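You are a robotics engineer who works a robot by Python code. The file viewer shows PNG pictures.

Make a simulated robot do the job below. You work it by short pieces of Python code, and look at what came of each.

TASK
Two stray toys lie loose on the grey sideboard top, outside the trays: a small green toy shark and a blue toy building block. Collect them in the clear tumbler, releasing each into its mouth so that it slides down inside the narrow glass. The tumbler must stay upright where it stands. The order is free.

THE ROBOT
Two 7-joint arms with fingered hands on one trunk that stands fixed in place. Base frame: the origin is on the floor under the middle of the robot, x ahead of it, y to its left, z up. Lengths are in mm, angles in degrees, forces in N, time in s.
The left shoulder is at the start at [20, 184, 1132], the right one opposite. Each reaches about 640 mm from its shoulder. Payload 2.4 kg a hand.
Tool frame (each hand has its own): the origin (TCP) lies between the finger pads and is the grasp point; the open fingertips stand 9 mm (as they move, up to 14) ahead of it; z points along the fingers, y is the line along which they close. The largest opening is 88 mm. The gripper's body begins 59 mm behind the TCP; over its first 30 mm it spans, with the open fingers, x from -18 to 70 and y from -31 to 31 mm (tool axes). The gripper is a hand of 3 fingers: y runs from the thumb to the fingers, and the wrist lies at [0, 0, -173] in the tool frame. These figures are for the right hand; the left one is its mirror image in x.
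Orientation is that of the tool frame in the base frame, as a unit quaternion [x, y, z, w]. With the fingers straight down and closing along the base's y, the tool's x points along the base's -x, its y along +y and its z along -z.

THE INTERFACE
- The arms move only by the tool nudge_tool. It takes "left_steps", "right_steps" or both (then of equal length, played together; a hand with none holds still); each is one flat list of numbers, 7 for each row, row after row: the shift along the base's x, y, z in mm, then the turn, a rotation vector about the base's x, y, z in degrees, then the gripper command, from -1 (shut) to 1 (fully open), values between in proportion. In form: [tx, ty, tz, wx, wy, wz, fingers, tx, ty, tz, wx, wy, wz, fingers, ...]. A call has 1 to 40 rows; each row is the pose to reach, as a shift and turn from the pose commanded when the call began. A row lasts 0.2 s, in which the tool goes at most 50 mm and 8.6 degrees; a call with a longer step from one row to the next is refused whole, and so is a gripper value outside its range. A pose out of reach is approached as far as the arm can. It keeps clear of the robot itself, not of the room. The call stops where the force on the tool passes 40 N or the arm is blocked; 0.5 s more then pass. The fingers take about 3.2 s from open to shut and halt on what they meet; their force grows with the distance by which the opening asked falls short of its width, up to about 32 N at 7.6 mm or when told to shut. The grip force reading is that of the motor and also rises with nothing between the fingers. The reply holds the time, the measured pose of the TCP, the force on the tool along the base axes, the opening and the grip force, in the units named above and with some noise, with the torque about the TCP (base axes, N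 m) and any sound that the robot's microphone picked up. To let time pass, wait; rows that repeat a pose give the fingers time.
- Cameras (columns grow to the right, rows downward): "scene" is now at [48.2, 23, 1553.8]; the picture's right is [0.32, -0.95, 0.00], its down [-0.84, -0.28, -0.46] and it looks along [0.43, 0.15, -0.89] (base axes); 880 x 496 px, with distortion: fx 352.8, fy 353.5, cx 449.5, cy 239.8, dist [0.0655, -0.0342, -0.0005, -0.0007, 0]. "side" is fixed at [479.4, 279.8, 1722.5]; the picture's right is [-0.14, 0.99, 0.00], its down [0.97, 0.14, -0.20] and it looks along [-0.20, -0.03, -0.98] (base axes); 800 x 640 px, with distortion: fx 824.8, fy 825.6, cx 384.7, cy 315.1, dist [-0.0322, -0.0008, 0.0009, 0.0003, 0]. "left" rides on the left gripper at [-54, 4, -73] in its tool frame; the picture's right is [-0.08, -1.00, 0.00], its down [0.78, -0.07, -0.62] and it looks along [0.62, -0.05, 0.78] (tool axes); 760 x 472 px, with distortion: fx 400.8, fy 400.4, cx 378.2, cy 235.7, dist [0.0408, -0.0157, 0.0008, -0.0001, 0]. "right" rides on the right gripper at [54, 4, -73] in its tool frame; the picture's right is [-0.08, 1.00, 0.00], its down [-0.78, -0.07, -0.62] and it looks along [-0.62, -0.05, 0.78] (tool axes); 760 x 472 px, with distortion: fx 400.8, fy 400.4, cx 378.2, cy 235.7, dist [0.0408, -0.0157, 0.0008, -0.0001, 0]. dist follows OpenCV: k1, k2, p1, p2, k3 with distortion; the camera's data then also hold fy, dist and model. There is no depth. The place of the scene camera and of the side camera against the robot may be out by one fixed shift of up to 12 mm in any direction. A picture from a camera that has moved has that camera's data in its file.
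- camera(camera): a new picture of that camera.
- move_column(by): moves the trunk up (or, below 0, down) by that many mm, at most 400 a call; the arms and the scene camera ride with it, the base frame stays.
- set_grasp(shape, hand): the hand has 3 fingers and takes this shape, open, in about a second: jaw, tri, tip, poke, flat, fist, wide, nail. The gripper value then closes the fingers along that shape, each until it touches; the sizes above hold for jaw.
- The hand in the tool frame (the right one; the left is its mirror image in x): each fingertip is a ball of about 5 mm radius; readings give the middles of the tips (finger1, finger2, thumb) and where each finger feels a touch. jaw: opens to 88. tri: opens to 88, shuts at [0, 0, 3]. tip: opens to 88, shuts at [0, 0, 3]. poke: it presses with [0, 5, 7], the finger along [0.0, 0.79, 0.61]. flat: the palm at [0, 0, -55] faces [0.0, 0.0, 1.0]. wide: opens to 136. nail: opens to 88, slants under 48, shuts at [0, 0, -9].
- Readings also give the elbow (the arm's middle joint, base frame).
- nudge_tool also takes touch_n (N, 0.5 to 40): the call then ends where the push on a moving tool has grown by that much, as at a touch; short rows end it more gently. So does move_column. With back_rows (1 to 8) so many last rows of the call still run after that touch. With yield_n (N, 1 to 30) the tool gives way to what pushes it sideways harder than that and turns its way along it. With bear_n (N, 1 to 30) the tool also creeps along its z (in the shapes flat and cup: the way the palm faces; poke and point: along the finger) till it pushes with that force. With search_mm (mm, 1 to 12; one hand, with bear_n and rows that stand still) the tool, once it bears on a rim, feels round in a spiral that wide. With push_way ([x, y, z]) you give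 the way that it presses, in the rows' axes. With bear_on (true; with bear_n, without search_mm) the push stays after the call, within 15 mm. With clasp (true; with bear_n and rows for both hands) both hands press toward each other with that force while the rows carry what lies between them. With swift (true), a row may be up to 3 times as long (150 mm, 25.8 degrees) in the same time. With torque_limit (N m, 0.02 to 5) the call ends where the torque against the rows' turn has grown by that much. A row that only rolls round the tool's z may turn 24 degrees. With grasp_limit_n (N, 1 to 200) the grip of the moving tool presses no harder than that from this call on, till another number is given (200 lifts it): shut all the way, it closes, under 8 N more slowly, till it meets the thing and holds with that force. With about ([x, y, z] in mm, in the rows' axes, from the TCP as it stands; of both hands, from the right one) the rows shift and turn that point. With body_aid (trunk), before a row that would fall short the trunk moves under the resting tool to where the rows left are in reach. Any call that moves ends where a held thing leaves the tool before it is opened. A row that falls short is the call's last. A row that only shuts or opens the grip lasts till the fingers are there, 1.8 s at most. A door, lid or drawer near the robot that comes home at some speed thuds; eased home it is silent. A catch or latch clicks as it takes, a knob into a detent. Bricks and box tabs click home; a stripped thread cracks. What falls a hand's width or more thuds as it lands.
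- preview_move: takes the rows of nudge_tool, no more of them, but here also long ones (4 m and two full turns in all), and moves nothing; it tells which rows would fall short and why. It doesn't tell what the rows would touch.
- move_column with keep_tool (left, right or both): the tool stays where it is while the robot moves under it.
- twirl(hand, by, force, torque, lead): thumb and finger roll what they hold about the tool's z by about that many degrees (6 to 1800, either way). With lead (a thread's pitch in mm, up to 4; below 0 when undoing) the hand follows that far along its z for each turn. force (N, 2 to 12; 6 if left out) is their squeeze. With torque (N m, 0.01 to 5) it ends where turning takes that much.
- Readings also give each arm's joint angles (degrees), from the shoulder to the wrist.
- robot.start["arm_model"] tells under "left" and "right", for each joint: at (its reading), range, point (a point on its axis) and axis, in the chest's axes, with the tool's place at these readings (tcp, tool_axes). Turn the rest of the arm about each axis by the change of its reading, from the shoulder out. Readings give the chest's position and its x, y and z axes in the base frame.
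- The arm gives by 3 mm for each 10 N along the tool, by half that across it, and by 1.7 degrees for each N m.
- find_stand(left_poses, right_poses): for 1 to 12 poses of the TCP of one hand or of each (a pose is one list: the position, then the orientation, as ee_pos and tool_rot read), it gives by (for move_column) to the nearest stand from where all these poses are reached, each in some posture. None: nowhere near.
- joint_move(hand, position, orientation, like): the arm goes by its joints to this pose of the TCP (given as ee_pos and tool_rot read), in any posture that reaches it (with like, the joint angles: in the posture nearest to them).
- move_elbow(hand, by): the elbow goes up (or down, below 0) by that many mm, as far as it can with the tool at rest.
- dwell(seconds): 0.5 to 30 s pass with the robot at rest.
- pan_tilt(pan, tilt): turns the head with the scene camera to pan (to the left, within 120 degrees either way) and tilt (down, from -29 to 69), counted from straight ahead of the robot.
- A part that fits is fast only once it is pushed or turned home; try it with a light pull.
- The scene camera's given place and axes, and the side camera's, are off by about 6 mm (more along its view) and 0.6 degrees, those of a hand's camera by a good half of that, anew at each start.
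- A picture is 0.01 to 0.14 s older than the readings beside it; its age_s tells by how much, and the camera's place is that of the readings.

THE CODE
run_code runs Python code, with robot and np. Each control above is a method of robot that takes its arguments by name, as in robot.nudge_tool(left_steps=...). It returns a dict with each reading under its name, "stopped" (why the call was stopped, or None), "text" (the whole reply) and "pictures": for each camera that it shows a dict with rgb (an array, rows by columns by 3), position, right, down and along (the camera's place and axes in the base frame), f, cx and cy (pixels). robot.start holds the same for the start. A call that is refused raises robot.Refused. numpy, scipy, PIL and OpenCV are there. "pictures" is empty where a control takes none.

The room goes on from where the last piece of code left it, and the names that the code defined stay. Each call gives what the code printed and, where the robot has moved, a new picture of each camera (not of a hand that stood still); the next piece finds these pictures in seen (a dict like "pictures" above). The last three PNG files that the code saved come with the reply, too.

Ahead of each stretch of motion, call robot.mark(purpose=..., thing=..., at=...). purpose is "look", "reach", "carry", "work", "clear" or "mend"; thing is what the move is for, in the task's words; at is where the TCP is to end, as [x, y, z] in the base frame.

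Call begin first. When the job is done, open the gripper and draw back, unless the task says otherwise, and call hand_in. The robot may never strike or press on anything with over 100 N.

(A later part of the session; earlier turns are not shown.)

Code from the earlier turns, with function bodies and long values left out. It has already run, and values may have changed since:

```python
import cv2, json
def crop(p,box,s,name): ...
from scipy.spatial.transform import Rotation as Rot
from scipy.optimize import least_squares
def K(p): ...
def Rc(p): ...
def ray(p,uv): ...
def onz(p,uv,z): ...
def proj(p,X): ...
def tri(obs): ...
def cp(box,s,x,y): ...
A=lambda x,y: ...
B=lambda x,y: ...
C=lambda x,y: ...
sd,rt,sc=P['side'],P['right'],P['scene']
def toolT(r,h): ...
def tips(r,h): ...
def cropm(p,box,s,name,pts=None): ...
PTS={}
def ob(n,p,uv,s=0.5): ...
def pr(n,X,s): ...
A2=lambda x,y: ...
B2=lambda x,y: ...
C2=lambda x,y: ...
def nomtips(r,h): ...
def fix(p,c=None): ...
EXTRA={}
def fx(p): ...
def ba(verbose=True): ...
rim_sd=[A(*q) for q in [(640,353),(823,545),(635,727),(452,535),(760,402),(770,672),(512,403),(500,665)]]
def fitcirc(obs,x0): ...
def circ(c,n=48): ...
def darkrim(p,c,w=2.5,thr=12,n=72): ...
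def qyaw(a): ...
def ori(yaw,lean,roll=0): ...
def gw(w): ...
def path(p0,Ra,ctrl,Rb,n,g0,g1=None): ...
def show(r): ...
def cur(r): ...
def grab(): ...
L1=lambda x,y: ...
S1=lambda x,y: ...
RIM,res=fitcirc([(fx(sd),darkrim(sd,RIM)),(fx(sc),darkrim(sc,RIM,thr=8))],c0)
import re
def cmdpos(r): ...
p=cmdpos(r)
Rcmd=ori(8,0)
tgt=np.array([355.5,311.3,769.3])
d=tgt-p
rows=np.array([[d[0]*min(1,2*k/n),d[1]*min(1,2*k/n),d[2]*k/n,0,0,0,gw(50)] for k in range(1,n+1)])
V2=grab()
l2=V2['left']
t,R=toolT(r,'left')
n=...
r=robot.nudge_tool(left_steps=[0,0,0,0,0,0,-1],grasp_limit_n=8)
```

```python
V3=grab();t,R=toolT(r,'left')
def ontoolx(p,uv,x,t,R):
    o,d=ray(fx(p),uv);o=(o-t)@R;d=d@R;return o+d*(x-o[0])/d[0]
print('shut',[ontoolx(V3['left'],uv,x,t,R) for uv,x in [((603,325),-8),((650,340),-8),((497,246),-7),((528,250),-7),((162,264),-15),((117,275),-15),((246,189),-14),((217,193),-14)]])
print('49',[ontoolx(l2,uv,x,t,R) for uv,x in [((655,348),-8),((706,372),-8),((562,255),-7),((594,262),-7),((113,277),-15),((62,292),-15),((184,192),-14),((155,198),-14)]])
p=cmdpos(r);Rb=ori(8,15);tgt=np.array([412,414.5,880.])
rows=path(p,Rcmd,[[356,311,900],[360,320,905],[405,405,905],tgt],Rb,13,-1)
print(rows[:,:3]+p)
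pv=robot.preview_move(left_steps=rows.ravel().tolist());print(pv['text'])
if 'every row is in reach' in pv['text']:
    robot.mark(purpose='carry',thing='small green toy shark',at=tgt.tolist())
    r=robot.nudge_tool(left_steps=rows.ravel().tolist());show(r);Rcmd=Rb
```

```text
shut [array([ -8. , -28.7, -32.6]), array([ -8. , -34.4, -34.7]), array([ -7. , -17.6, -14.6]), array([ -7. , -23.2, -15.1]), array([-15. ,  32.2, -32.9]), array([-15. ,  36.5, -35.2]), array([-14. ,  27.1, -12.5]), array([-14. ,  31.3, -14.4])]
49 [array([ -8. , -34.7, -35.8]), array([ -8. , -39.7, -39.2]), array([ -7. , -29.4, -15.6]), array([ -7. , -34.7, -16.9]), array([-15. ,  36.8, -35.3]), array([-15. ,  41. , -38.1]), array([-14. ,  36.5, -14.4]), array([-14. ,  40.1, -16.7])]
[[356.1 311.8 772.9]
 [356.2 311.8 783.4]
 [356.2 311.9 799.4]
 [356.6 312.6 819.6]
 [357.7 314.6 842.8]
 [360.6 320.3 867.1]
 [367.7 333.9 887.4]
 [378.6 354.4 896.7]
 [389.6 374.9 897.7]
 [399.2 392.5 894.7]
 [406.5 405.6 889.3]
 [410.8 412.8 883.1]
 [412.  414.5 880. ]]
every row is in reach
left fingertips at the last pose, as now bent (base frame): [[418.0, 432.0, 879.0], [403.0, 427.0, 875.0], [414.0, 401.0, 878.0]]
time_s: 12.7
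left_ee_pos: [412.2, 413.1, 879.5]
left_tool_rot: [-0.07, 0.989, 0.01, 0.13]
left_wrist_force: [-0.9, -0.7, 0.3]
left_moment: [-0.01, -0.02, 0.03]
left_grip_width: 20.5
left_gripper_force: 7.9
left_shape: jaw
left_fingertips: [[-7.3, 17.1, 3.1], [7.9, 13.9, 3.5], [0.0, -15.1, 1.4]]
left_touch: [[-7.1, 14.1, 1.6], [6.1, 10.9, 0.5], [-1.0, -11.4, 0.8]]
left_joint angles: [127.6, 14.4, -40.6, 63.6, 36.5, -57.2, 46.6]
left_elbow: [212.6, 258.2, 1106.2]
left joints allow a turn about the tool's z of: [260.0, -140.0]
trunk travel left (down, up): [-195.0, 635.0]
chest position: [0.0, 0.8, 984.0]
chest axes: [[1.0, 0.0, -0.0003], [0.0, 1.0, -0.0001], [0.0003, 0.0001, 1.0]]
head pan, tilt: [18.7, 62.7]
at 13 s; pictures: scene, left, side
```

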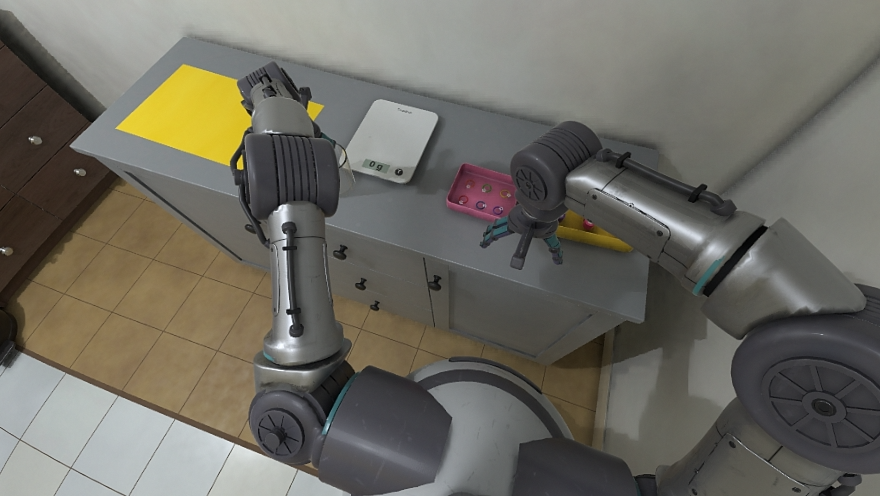

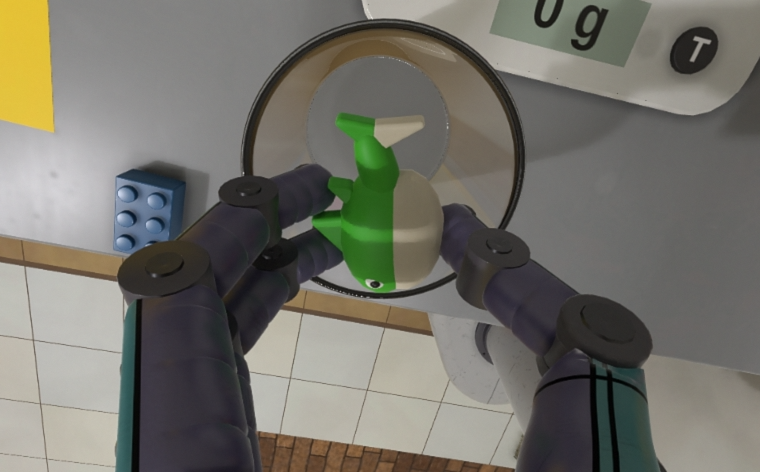

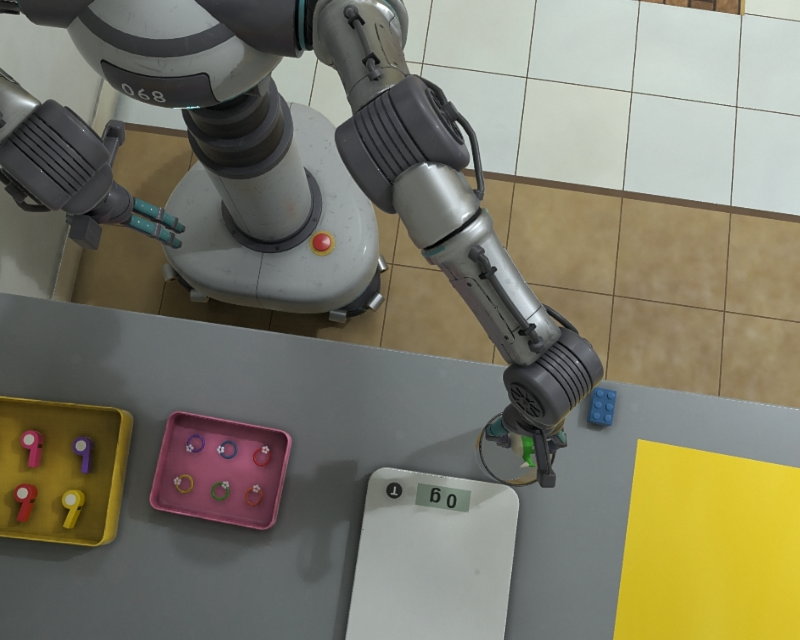

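```python
V4=grab();l4=V4['left']
ob('paper',l4,(54.5,132),1);ob('T',l4,(695,49),1.5);ob('d2',l4,(623,67),1);ob('d1',l4,(489.5,32),1)
ba(False)
rl=[(385,21.5),(245.5,160),(521.5,150),(380,295),(290,57),(480,57)]
c1,res=fitcirc([(fx(sd),rim_sd),(fx(l4),rl)],RIM);print(c1,res)
rl=darkrim(l4,c1,w=6);RIM,res=fitcirc([(fx(sd),darkrim(sd,c1)),(fx(l4),rl)],c1);print(len(rl),RIM,res.std())
for n in ['paper','b1','b2','b3','b4']: print(n,PTS[n]['X'])
cropm(fx(l4),(220,0,560,320),4,'a.png',np.vstack([circ(RIM),circ([RIM[0],RIM[1],765,34])]))
cropm(fx(l4),(90,150,220,280),8,'b.png',np.array([PTS[n]['X'] for n in ['b1','b2','b3','b4']]))
```

```text
scene [-8.22, -4.27, -3.12, -0.16, -0.01, 0.47]
right [-1.42, 0.9, 0.18, 0.09, -0.26, 0.19]
left [-3.27, -1.22, 0.84, -0.03, -0.12, -0.13]
side [4.17, 0.75, 3.17, 0.12, 0.1, -0.05]
cost 20.514388534767313
[417.3 415.7 853.1  38.6] [ 0.1 -0.  -0.2  0.2  0.3 -0.6 -0.5  0.5  0.   0.  -0.3  0.1  0.3  0.2]
36 [417.2 415.5 852.8  38.4] 0.47481046661937965
paper [380.5 566.3 760.9]
b1 [330.5 507.  776.3]
b2 [331.5 533.1 775.7]
b3 [371.7 530.7 776.5]
b4 [370.6 505.1 777.1]
at 13 s; pictures: a.png, b.png
```

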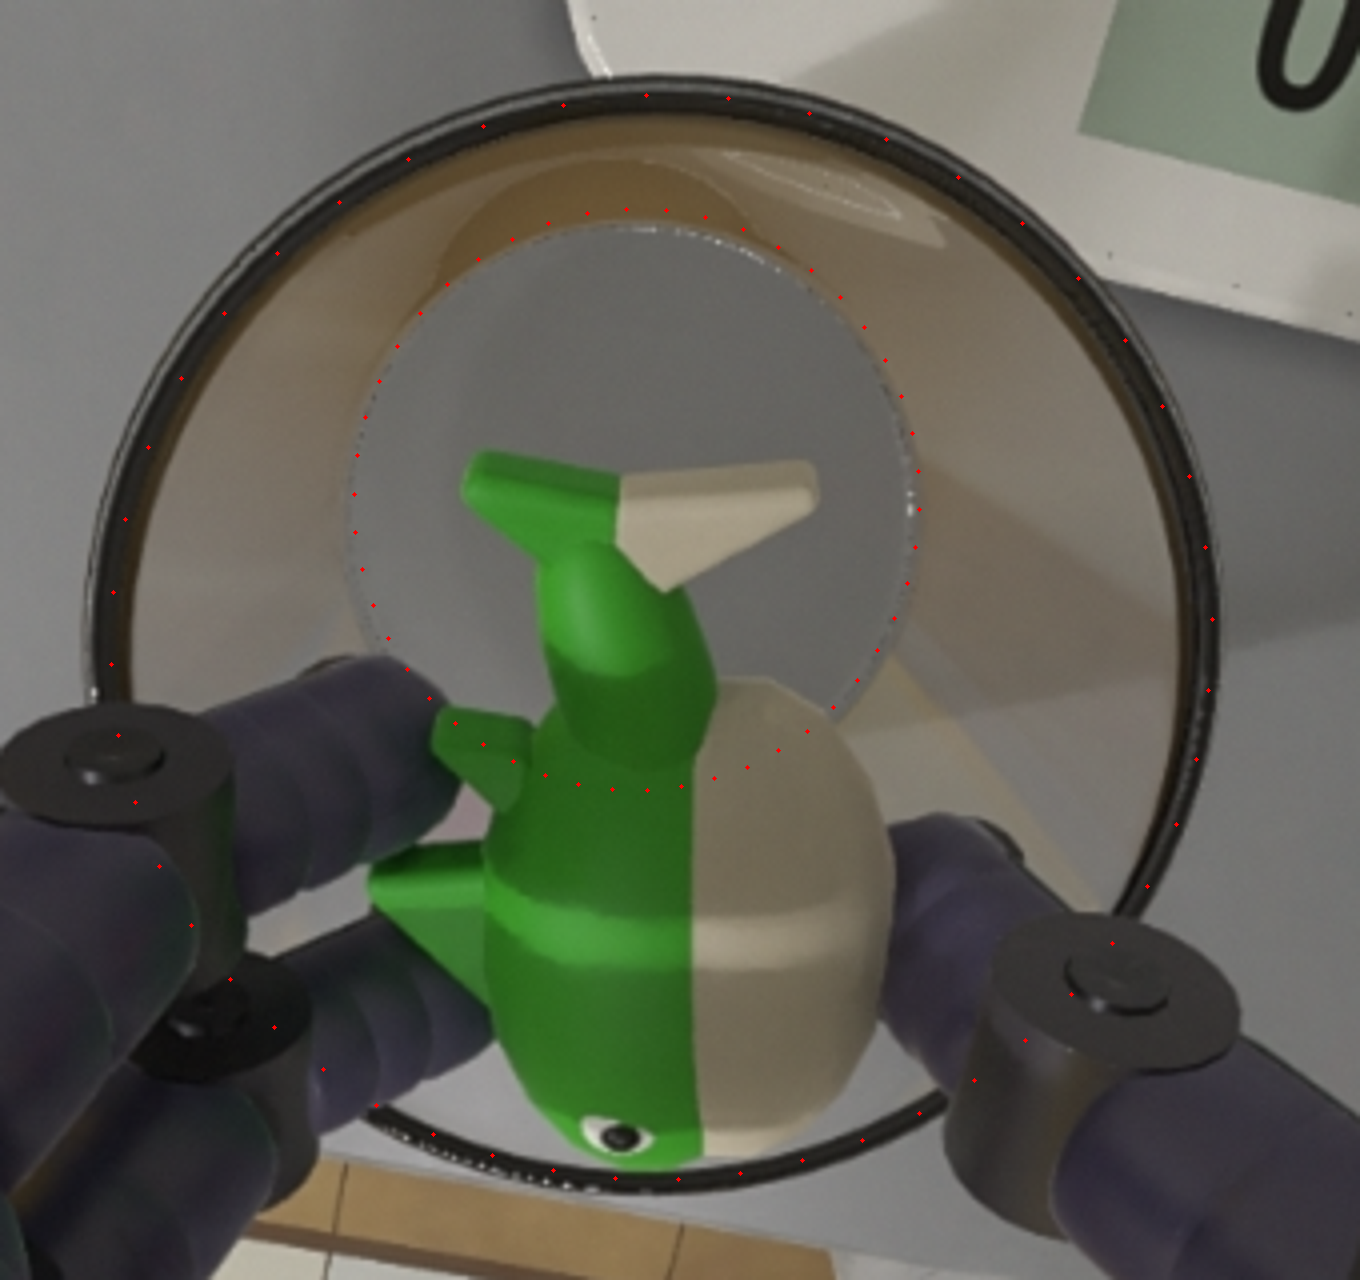

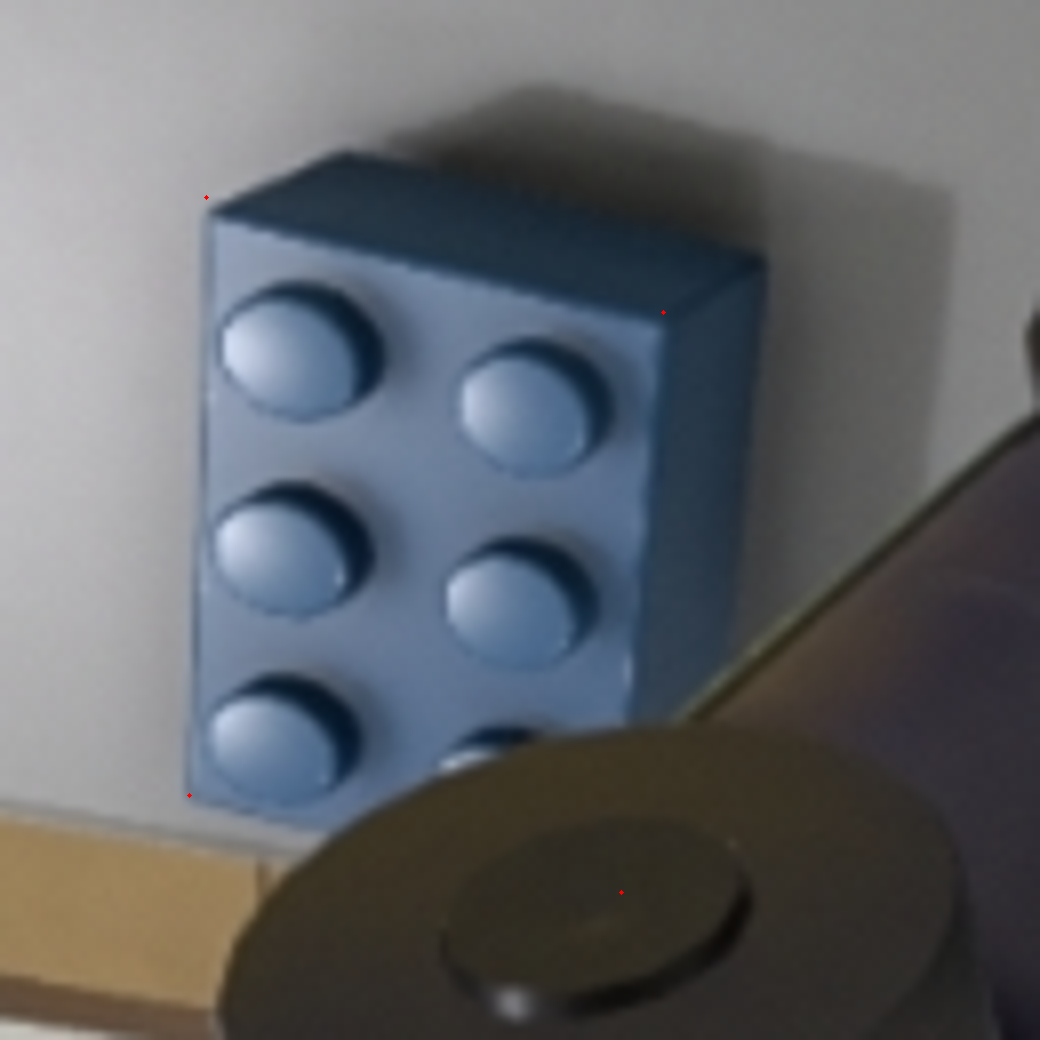

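```python
p=np.array(r['left_ee_pos']);print(cmdpos(r),p)
tgt=np.array([417.5,413,850.]);d=tgt-p;n=6
robot.mark(purpose='carry',thing='small green toy shark',at=tgt.tolist())
rows=np.array([list(d*k/n)+[0,0,0,-1] for k in range(1,n+1)])
r=robot.nudge_tool(left_steps=rows.ravel().tolist(),touch_n=2.5);show(r)
if r['stopped'] is None:
    robot.mark(purpose='clear',thing='small green toy shark',at=tgt.tolist())
    r=robot.nudge_tool(left_steps=[0,0,0,0,0,0,gw(35)]);show(r)
```

```text
[411.9 414.3 880. ] [412.2 413.1 879.5]
time_s: 14.4
left_ee_pos: [417.1, 414.5, 851.6]
left_tool_rot: [-0.07, 0.989, 0.01, 0.13]
left_wrist_force: [-0.5, 0.0, 0.1]
left_moment: [0.02, -0.02, 0.0]
left_grip_width: 20.5
left_gripper_force: 8.0
left_shape: jaw
left_fingertips: [[-7.3, 17.1, 3.1], [7.9, 13.9, 3.5], [0.0, -15.1, 1.4]]
left_touch: [[-7.0, 14.3, 1.4], [5.7, 11.0, 1.1], [-1.2, -12.5, -0.2]]
left_joint angles: [123.8, 15.6, -38.3, 63.5, 37.6, -53.3, 45.8]
left_elbow: [218.7, 264.4, 1091.1]
left joints allow a turn about the tool's z of: [260.0, -140.0]
trunk travel left (down, up): [-195.0, 635.0]
chest position: [0.0, 0.9, 984.0]
chest axes: [[1.0, 0.0, -0.0003], [0.0, 1.0, -0.0002], [0.0003, 0.0002, 1.0]]
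head pan, tilt: [18.7, 62.7]
time_s: 15.6
left_ee_pos: [417.1, 414.3, 851.9]
left_tool_rot: [-0.07, 0.989, 0.01, 0.13]
left_wrist_force: [-0.1, 0.1, -0.1]
left_mean force: [-0.06, -0.06, 0.08]
left_moment: [-0.01, -0.01, 0.01]
left_grip_width: 34.7
left_gripper_force: 0.1
left_shape: jaw
left_fingertips: [[-8.0, 23.5, 3.1], [7.7, 22.4, 3.7], [-0.1, -22.8, 2.7]]
left_joint angles: [123.8, 15.6, -38.3, 63.5, 37.6, -53.3, 45.8]
left_elbow: [218.3, 263.4, 1093.1]
left joints allow a turn about the tool's z of: [260.0, -140.0]
trunk travel left (down, up): [-195.0, 635.0]
chest position: [0.0, 0.8, 984.0]
chest axes: [[1.0, 0.0, -0.0003], [0.0, 1.0, -0.0001], [0.0003, 0.0001, 1.0]]
head pan, tilt: [18.7, 62.7]
at 16 s; pictures: scene, left, side
```

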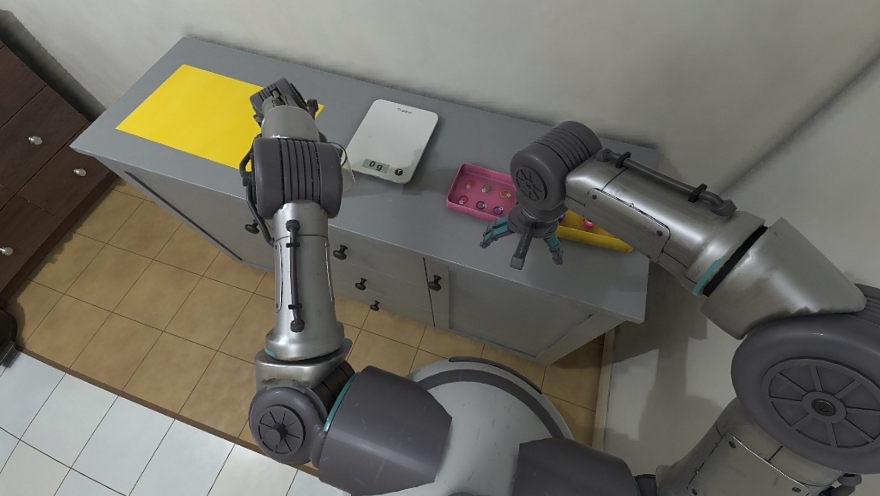

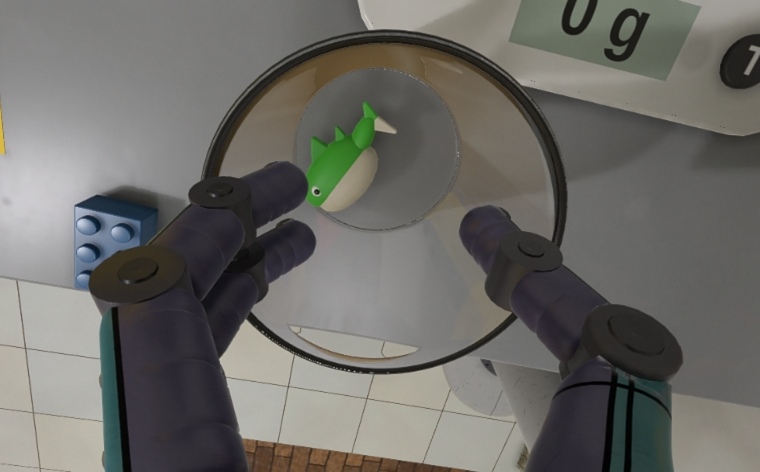

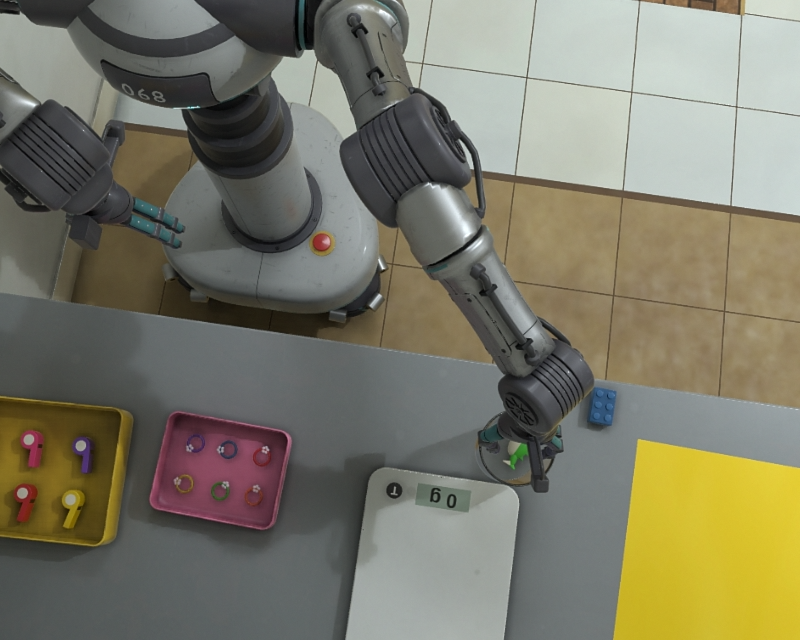

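```python
p=cmdpos(r);Rb=ori(-3,20,2.5);tgt=np.array([348,518.5,812.])
rows=path(p,Rcmd,[[412,414,915],[375,470,905],[342,519,885],tgt],Rb,12,gw(35),gw(46))
rows[:3,6]=gw(35);rows[3:,6]=gw(46)
print(rows[:,:3]+p)
pv=robot.preview_move(left_steps=rows.ravel().tolist()+list(np.array([350,519,771])-p)+list(rows[-1,3:]));print(pv['text'])
if 'every row is in reach' in pv['text']:
    robot.mark(purpose='reach',thing='blue toy building block',at=tgt.tolist())
    r=robot.nudge_tool(left_steps=rows.ravel().tolist());show(r);Rcmd=Rb
```

```text
[[416.5 413.7 855.3]
 [414.8 415.  866.1]
 [409.8 420.8 880.9]
 [399.8 434.4 892.7]
 [386.4 453.6 896. ]
 [372.8 474.  891. ]
 [360.9 492.6 879.2]
 [352.4 506.6 862.1]
 [348.3 514.6 843.3]
 [347.4 517.8 827. ]
 [347.7 518.5 816. ]
 [348.  518.5 812. ]]
every row is in reach
left fingertips at the last pose, as now bent (base frame): [[360.0, 542.0, 771.0], [344.0, 542.0, 766.0], [350.0, 497.0, 768.0]]
time_s: 18.4
left_ee_pos: [349.8, 518.9, 812.4]
left_tool_rot: [0.02, 0.985, 0.017, 0.173]
left_wrist_force: [-0.4, 0.0, -0.2]
left_moment: [0.01, -0.02, 0.0]
left_grip_width: 45.1
left_gripper_force: 0.1
left_shape: jaw
left_fingertips: [[-8.4, 28.9, 3.0], [7.8, 27.7, 3.0], [0.5, -29.1, 1.7]]
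left_joint angles: [125.1, 38.9, -36.9, 58.8, 35.1, -48.8, 17.1]
left_elbow: [174.6, 347.9, 1065.3]
left joints allow a turn about the tool's z of: [230.0, -160.0]
trunk travel left (down, up): [-195.0, 635.0]
chest position: [-0.1, 0.9, 983.4]
chest axes: [[1.0, 0.0, -0.0002], [0.0, 1.0, -0.0002], [0.0002, 0.0002, 1.0]]
head pan, tilt: [18.7, 62.7]
at 18 s; pictures: scene, left, side
```

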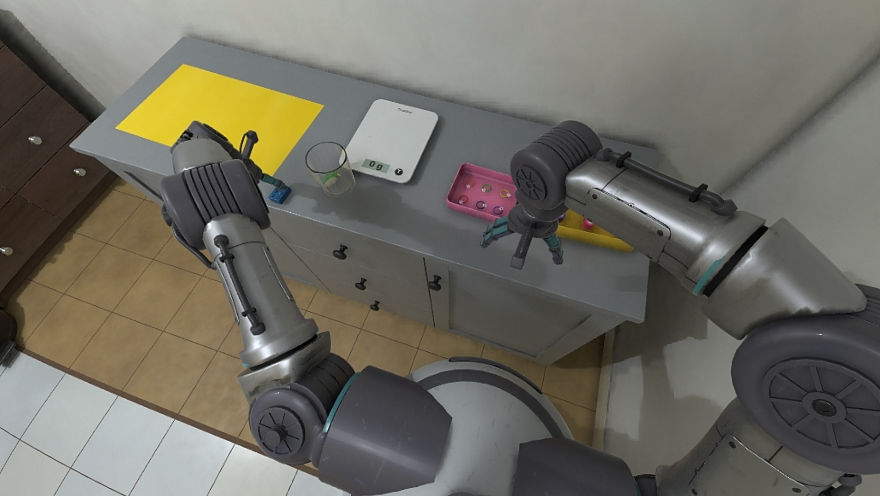

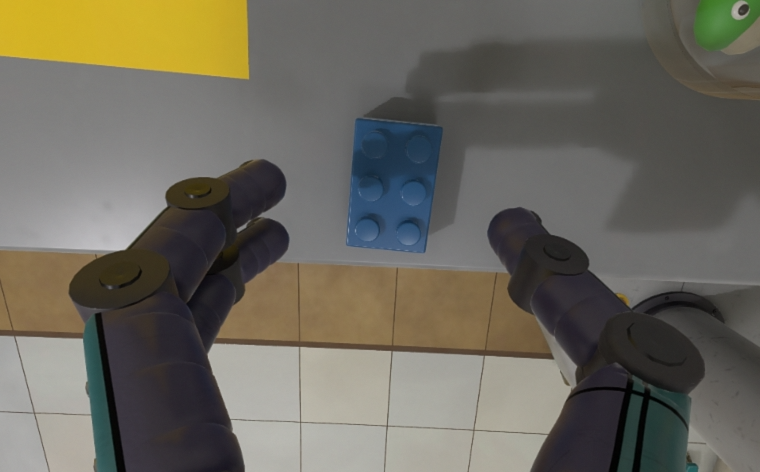

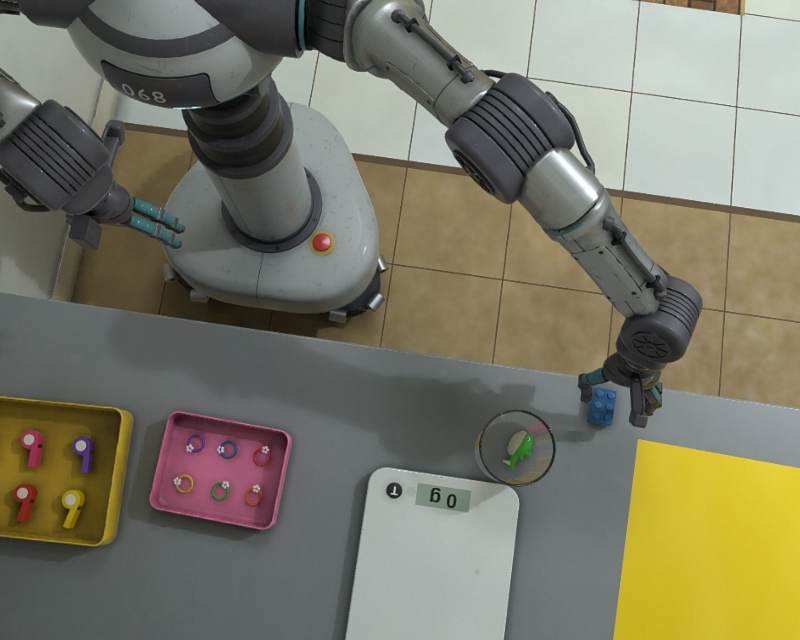

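```python
V5=grab();l5=V5['left']
ob('paper',l5,(249,79),1)
for n,a in [('b1',(425,252.5)),('b2',(346.5,245.5)),('b3',(356.5,119)),('b4',(442,126))]: ob(n,l5,a,1)
for n,a in [('b2',(187,795)),('b3',(208,212)),('b4',(664,322))]: ob(n,l4,cp((90,150),8,*a),.7)
ba(False)
Bk=np.array([PTS[n]['X'] for n in ['b1','b2','b3','b4']]);print(Bk,Bk.mean(0),PTS['paper']['X'])
ax=Bk[2]+Bk[3]-Bk[0]-Bk[1];print(np.degrees(np.arctan2(ax[1],ax[0])),EXTRA[id(l5)],cmdpos(r),r['left_ee_pos'])
t,R=toolT(r,'left');print((l5['position']-t)@R)
```

```text
scene [-8.58, -4.48, -2.74, -0.14, 0.05, 0.59]
right [-1.33, 0.9, -0.06, 0.07, -0.32, 0.27]
left [-2.75, -0.73, 0.33, 0.04, -0.12, -0.03]
side [4.45, -0.03, 4.28, 0.06, 0.05, 0.03]
cost 25.934966567673737
[[331.5 505.8 777.3]
 [332.9 531.5 777.8]
 [372.1 529.  778.6]
 [371.1 504.1 778.3]] [351.9 517.6 778. ] [381.7 564.3 763. ]
-3.011252836828132 [-0.3  0.4 -0.  -0.  -0.   0. ] [348.5 519.1 811.4] [349.8, 518.9, 812.4]
[-54.9   3.7 -72.3]
at 18 s; pictures: scene, side
```

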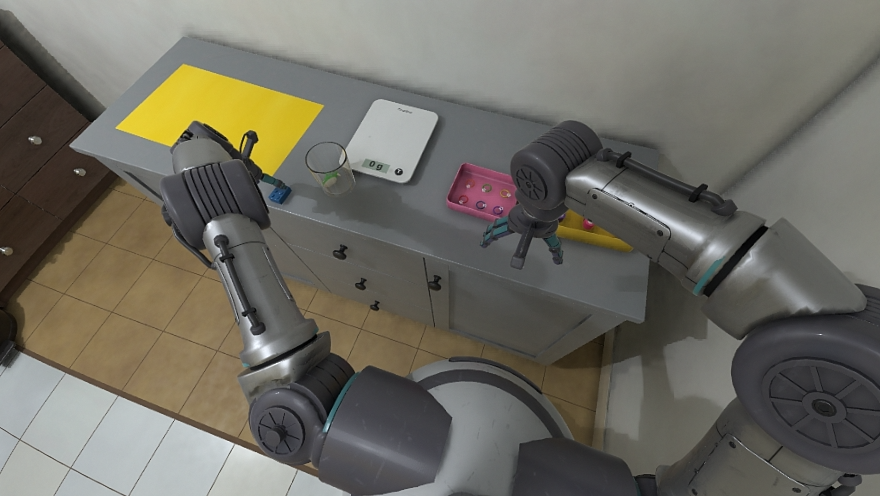

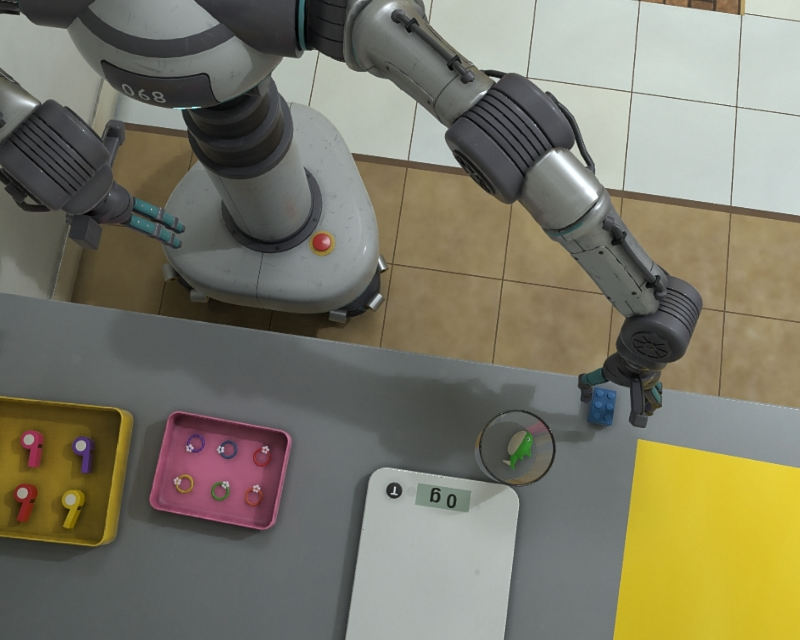

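```python
p=np.array(r['left_ee_pos']);tgt=np.array([351.3,517.6,772.6]);d=tgt-p;n=8
robot.mark(purpose='reach',thing='blue toy building block',at=tgt.tolist())
rows=np.array([list(d*k/n)+[0,0,0,gw(46)] for k in range(1,n+1)])
r=robot.nudge_tool(left_steps=rows.ravel().tolist(),touch_n=2.5);show(r)
if r['stopped'] is None and np.linalg.norm(np.array(r['left_ee_pos'])-tgt)<2.5 and np.linalg.norm(r['left_wrist_force'])<2.5:
    r=robot.nudge_tool(left_steps=[0,0,0,0,0,0,-1],grasp_limit_n=8);show(r)
```

```text
time_s: 20.5
left_ee_pos: [350.0, 518.5, 771.2]
left_tool_rot: [0.02, 0.985, 0.017, 0.173]
left_wrist_force: [0.5, -0.9, 1.1]
left_moment: [0.04, 0.01, 0.01]
left_grip_width: 45.1
left_gripper_force: 0.1
left_shape: jaw
left_fingertips: [[-8.4, 28.9, 3.0], [7.8, 27.7, 3.0], [0.5, -29.1, 1.7]]
left_touch: [-, [10.6, 28.9, 9.1], -]
left_joint angles: [118.0, 41.6, -31.1, 57.5, 36.6, -44.1, 15.1]
left_elbow: [182.0, 353.9, 1042.0]
left joints allow a turn about the tool's z of: [230.0, -170.0]
trunk travel left (down, up): [-195.0, 635.0]
chest position: [-0.1, 0.8, 983.4]
chest axes: [[1.0, 0.0, -0.0002], [0.0, 1.0, -0.0001], [0.0002, 0.0001, 1.0]]
head pan, tilt: [18.7, 62.7]
time_s: 23.0
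left_ee_pos: [350.4, 517.2, 771.4]
left_tool_rot: [0.021, 0.985, 0.018, 0.173]
left_wrist_force: [0.9, 0.5, 2.4]
left_mean force: [0.05, 0.9, 2.22]
left_moment: [0.06, 0.01, -0.02]
left_grip_width: 22.5
left_gripper_force: 8.1
left_shape: jaw
left_fingertips: [[-7.4, 16.4, 3.2], [7.7, 16.9, 2.5], [-0.4, -16.6, 2.2]]
left_touch: [[-8.4, 11.8, 2.6], [9.1, 13.6, 6.2], [0.0, -13.1, 3.2]]
left_joint angles: [118.1, 41.5, -31.2, 57.5, 36.6, -44.1, 15.1]
left_elbow: [181.2, 350.9, 1042.2]
left joints allow a turn about the tool's z of: [230.0, -170.0]
trunk travel left (down, up): [-195.0, 635.0]
chest position: [-0.2, 0.7, 983.4]
chest axes: [[1.0, 0.0, -0.0001], [0.0, 1.0, 0.0], [0.0001, 0.0, 1.0]]
head pan, tilt: [18.7, 62.7]
at 23 s; pictures: scene, left, side
```

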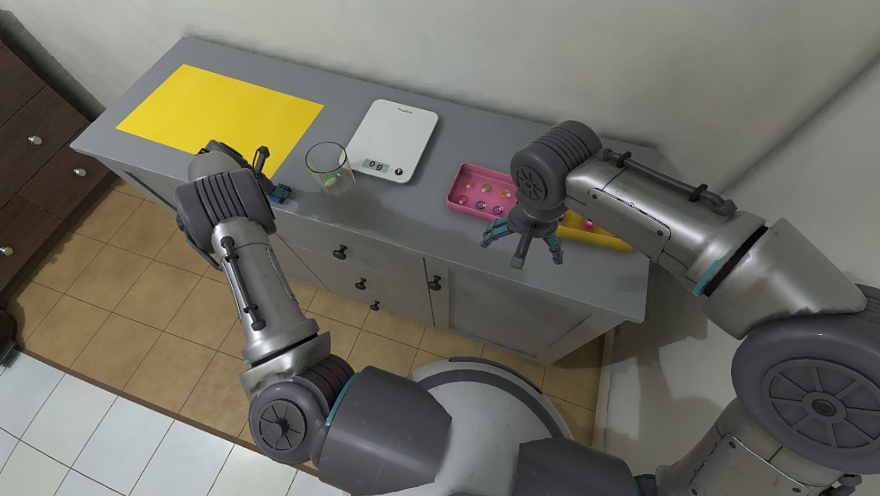

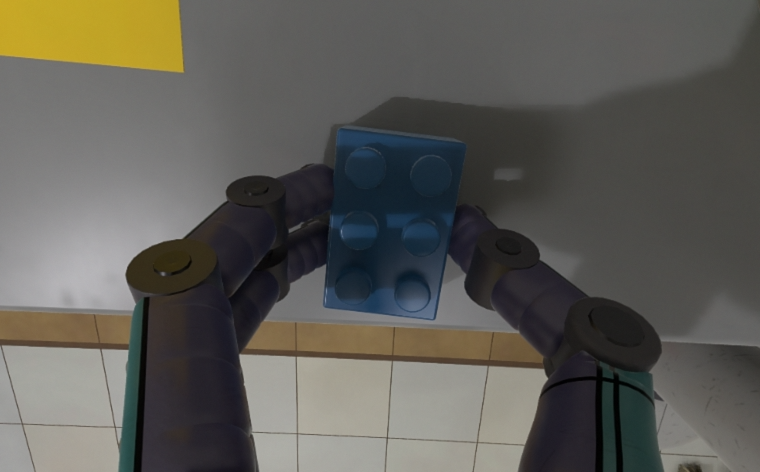

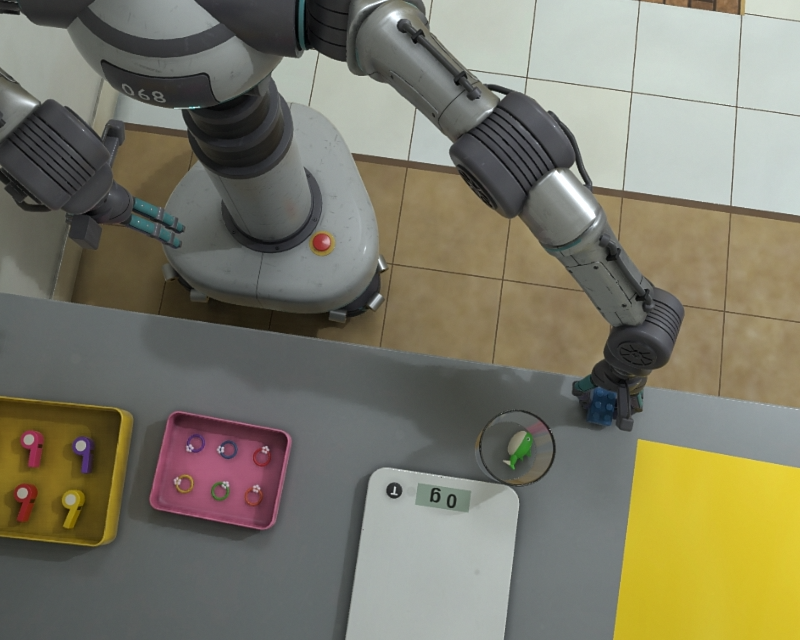

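```python
p=cmdpos(r);Rb=ori(3,15);tgt=np.array([415,415.5,880.])
rows=path(p,Rcmd,[[345,515,900],[350,508,905],[408,425,905],tgt],Rb,13,-1)
print(rows[:,:3]+p)
pv=robot.preview_move(left_steps=rows.ravel().tolist());print(pv['text'])
if 'every row is in reach' in pv['text']:
    robot.mark(purpose='carry',thing='blue toy building block',at=tgt.tolist())
    r=robot.nudge_tool(left_steps=rows.ravel().tolist());show(r);Rcmd=Rb
```

```text
[[349.7 517.  775.4]
 [349.4 516.8 785.9]
 [348.9 516.3 802. ]
 [348.7 515.3 822.4]
 [349.3 512.7 845.7]
 [352.6 506.4 869.9]
 [361.7 492.1 889.1]
 [375.1 472.4 897.1]
 [388.5 453.1 897.6]
 [400.1 436.6 894.5]
 [408.8 424.2 889.2]
 [413.8 417.2 883.1]
 [415.  415.5 880. ]]
every row is in reach
left fingertips at the last pose, as now bent (base frame): [[422.0, 433.0, 879.0], [407.0, 432.0, 875.0], [416.0, 399.0, 878.0]]
time_s: 26.0
left_ee_pos: [414.3, 417.7, 880.5]
left_tool_rot: [-0.027, 0.991, 0.003, 0.13]
left_wrist_force: [0.0, 0.3, -0.5]
left_moment: [-0.01, 0.02, 0.01]
left_grip_width: 23.1
left_gripper_force: 5.7
left_shape: jaw
left_fingertips: [[-7.4, 16.4, 3.2], [7.7, 16.9, 2.5], [0.2, -17.9, 2.0]]
left_touch: [[-7.7, 12.3, 3.3], [8.2, 12.0, 3.4], [0.4, -14.3, 2.8]]
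left_joint angles: [127.4, 16.8, -38.6, 60.6, 34.3, -58.8, 42.8]
left_elbow: [210.6, 269.0, 1100.7]
left joints allow a turn about the tool's z of: [250.0, -140.0]
trunk travel left (down, up): [-195.0, 635.0]
chest position: [0.0, 0.8, 983.4]
chest axes: [[1.0, 0.0, -0.0003], [0.0, 1.0, -0.0001], [0.0003, 0.0001, 1.0]]
head pan, tilt: [18.7, 62.7]
at 26 s; pictures: scene, left, side
```

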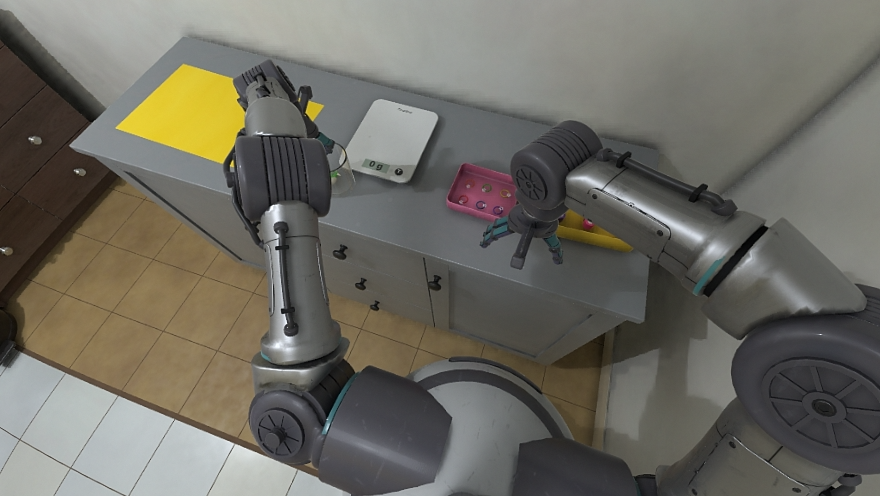

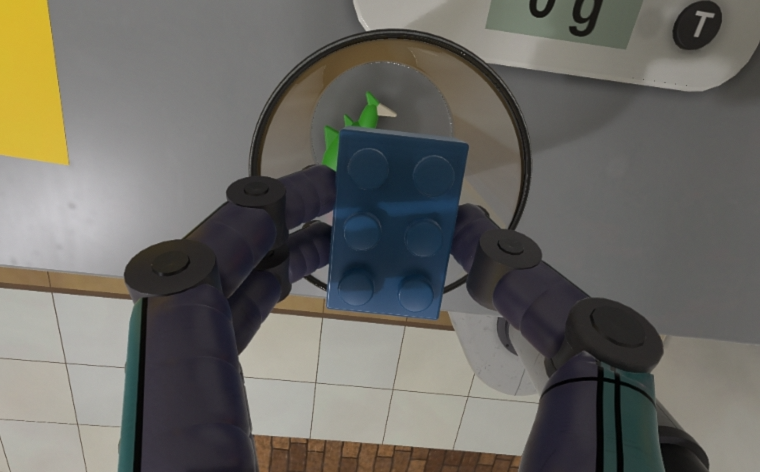

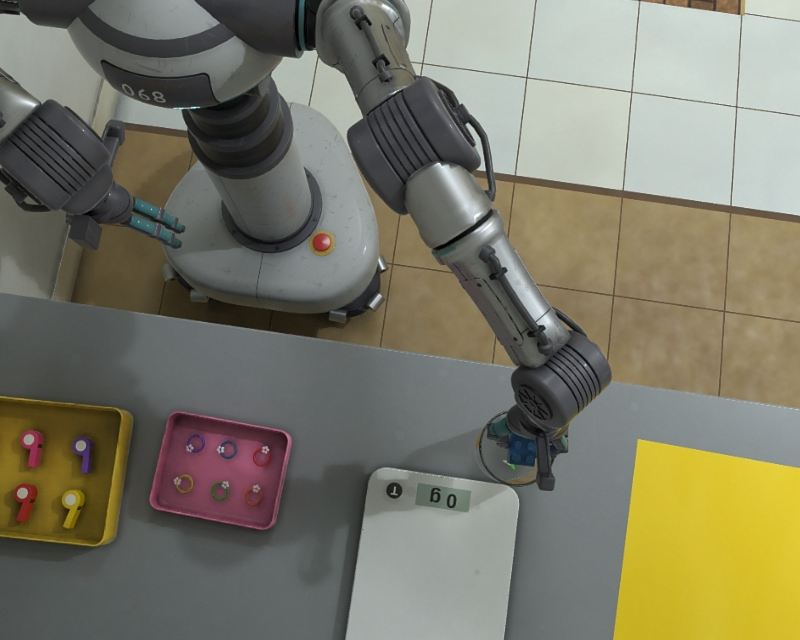

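```python
p=(np.array(r['left_ee_pos'])+cmdpos(r))/2
tgt=np.array([417.2,414.3,850.5]);d=tgt-p;n=6
robot.mark(purpose='carry',thing='blue toy building block',at=tgt.tolist())
rows=np.array([list(d*k/n)+[0,0,0,-1] for k in range(1,n+1)])
r=robot.nudge_tool(left_steps=rows.ravel().tolist(),touch_n=2.5);show(r)
if r['stopped'] is None:
    robot.mark(purpose='clear',thing='blue toy building block',at=tgt.tolist())
    r=robot.nudge_tool(left_steps=[0,0,0,0,0,0,gw(35)]);show(r)
```

```text
time_s: 27.6
left_ee_pos: [417.9, 414.4, 848.6]
left_tool_rot: [-0.027, 0.991, 0.002, 0.13]
left_wrist_force: [0.2, -0.6, -0.3]
left_moment: [0.0, -0.02, -0.03]
left_grip_width: 23.1
left_gripper_force: 5.3
left_shape: jaw
left_fingertips: [[-7.4, 16.4, 3.2], [7.7, 16.9, 2.5], [0.2, -17.9, 2.0]]
left_touch: [[-7.6, 12.4, 3.0], [8.1, 12.3, 2.8], [0.1, -14.6, 2.9]]
left_joint angles: [123.8, 17.7, -36.2, 61.7, 35.5, -54.2, 41.8]
left_elbow: [217.9, 271.1, 1090.1]
left joints allow a turn about the tool's z of: [250.0, -140.0]
trunk travel left (down, up): [-195.0, 635.0]
chest position: [0.0, 0.9, 983.4]
chest axes: [[1.0, 0.0, -0.0003], [0.0, 1.0, -0.0002], [0.0003, 0.0002, 1.0]]
head pan, tilt: [18.7, 62.7]
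time_s: 29.0
left_ee_pos: [418.0, 414.3, 849.1]
left_tool_rot: [-0.027, 0.991, 0.002, 0.13]
left_wrist_force: [0.4, -0.1, -0.5]
left_mean force: [0.23, -0.24, -0.34]
left_moment: [0.0, -0.01, -0.05]
left_grip_width: 34.3
left_gripper_force: 0.2
left_shape: jaw
left_fingertips: [[-7.9, 21.5, 3.2], [7.4, 22.0, 3.3], [0.4, -23.0, 2.9]]
left_touch: [-, [10.2, 34.4, -4.9], -]
left_joint angles: [123.9, 17.7, -36.2, 61.7, 35.5, -54.2, 41.8]
left_elbow: [217.9, 271.1, 1090.1]
left joints allow a turn about the tool's z of: [250.0, -140.0]
trunk travel left (down, up): [-195.0, 635.0]
chest position: [0.0, 0.8, 983.4]
chest axes: [[1.0, -0.0001, -0.0003], [0.0001, 1.0, -0.0001], [0.0003, 0.0001, 1.0]]
head pan, tilt: [18.7, 62.7]
at 29 s; pictures: scene, left, side
```

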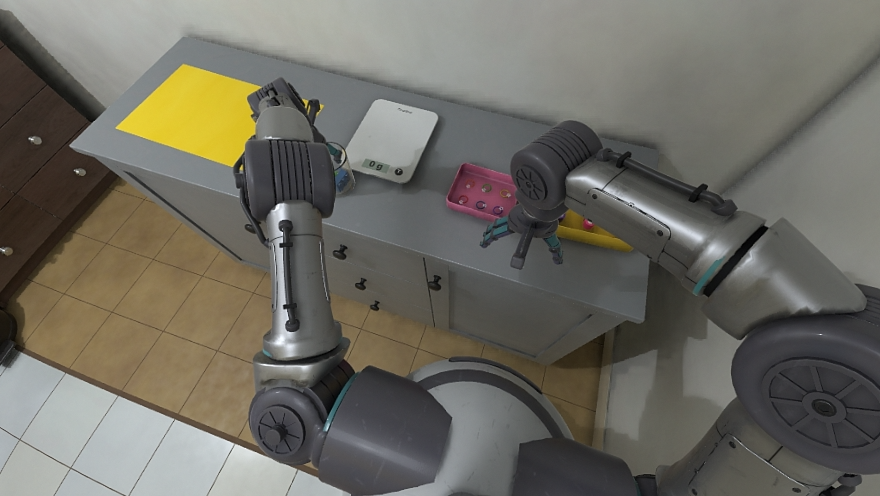

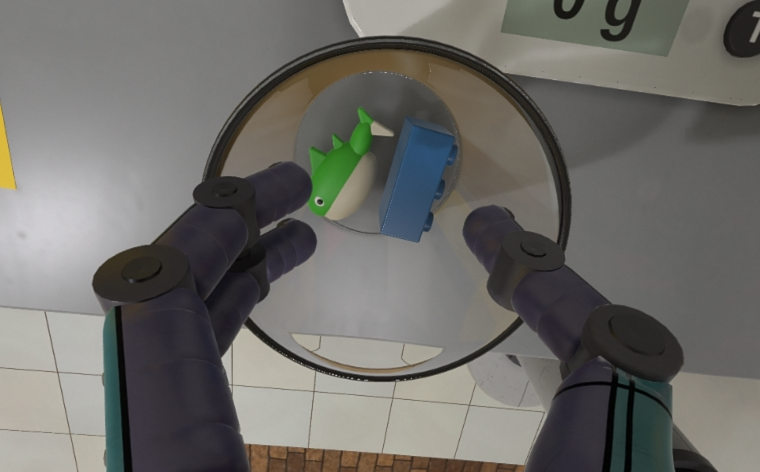

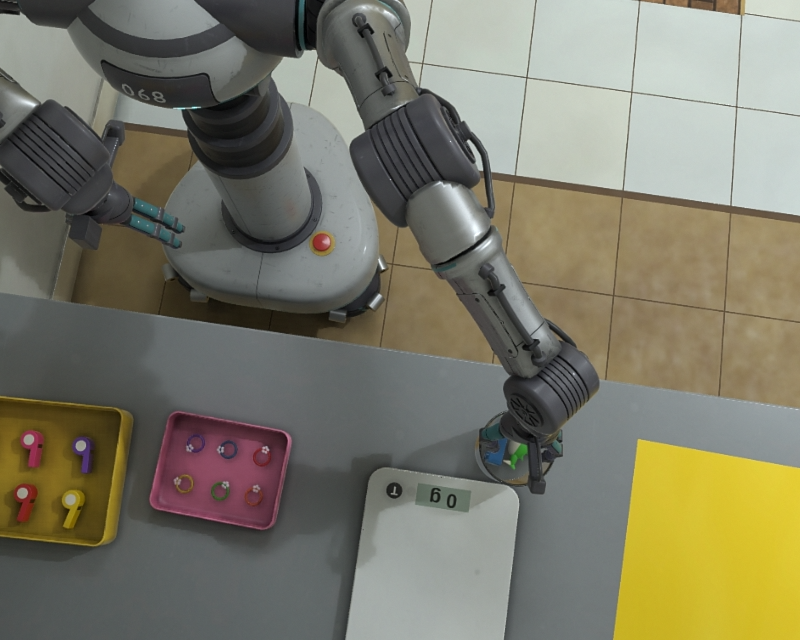

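```python
p=np.array(r['left_ee_pos']);tgt=np.array([320,350,960.])
rows=path(p,Rcmd,[p+[0,-4,70],p+[-10,-10,110],tgt],Rcmd,12,gw(35))
rows[rows[:,2]>30,6]=1
robot.mark(purpose='clear',thing='clear tumbler',at=tgt.tolist())
r=robot.nudge_tool(left_steps=rows.ravel().tolist());show(r)
pic=robot.camera(camera='side')['pictures']['side'];pic=dict(pic);pic['name']='side'
def cz(p):
    X=np.array([onz(fx(p),uv,853)[:2] for uv in darkrim(p,RIM,w=4)])
    return least_squares(lambda x:np.linalg.norm(X-x[:2],axis=1)-x[2],[417,415,38]).x
print('rim before',cz(sd),'now',cz(pic))
crop(pic,(390,340,640,510),4,'a.png')
crop(robot.camera(camera='scene')['pictures']['scene'],(270,120,400,220),8,'b.png')
```

```text
time_s: 31.7
left_ee_pos: [321.5, 350.1, 961.5]
left_tool_rot: [-0.027, 0.991, 0.002, 0.131]
left_wrist_force: [-1.0, 0.0, -0.2]
left_moment: [0.04, -0.04, 0.02]
left_grip_width: 88.2
left_gripper_force: 0.0
left_shape: jaw
left_fingertips: [[-8.2, 49.0, 4.0], [8.4, 49.2, 3.9], [0.0, -50.7, 2.7]]
left_joint angles: [156.5, -3.0, -44.5, 100.2, 33.4, -56.2, 36.7]
left_elbow: [132.1, 188.7, 1195.7]
left joints allow a turn about the tool's z of: [240.0, -160.0]
trunk travel left (down, up): [-195.0, 635.0]
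chest position: [-0.1, 0.8, 984.0]
chest axes: [[1.0, 0.0, -0.0002], [0.0, 1.0, 0.0], [0.0002, 0.0, 1.0]]
head pan, tilt: [18.7, 62.7]
rim before [417.6 414.4  38.3] now [417.5 414.6  38.2]
at 32 s; pictures: scene, left, side, a.png, b.png
```

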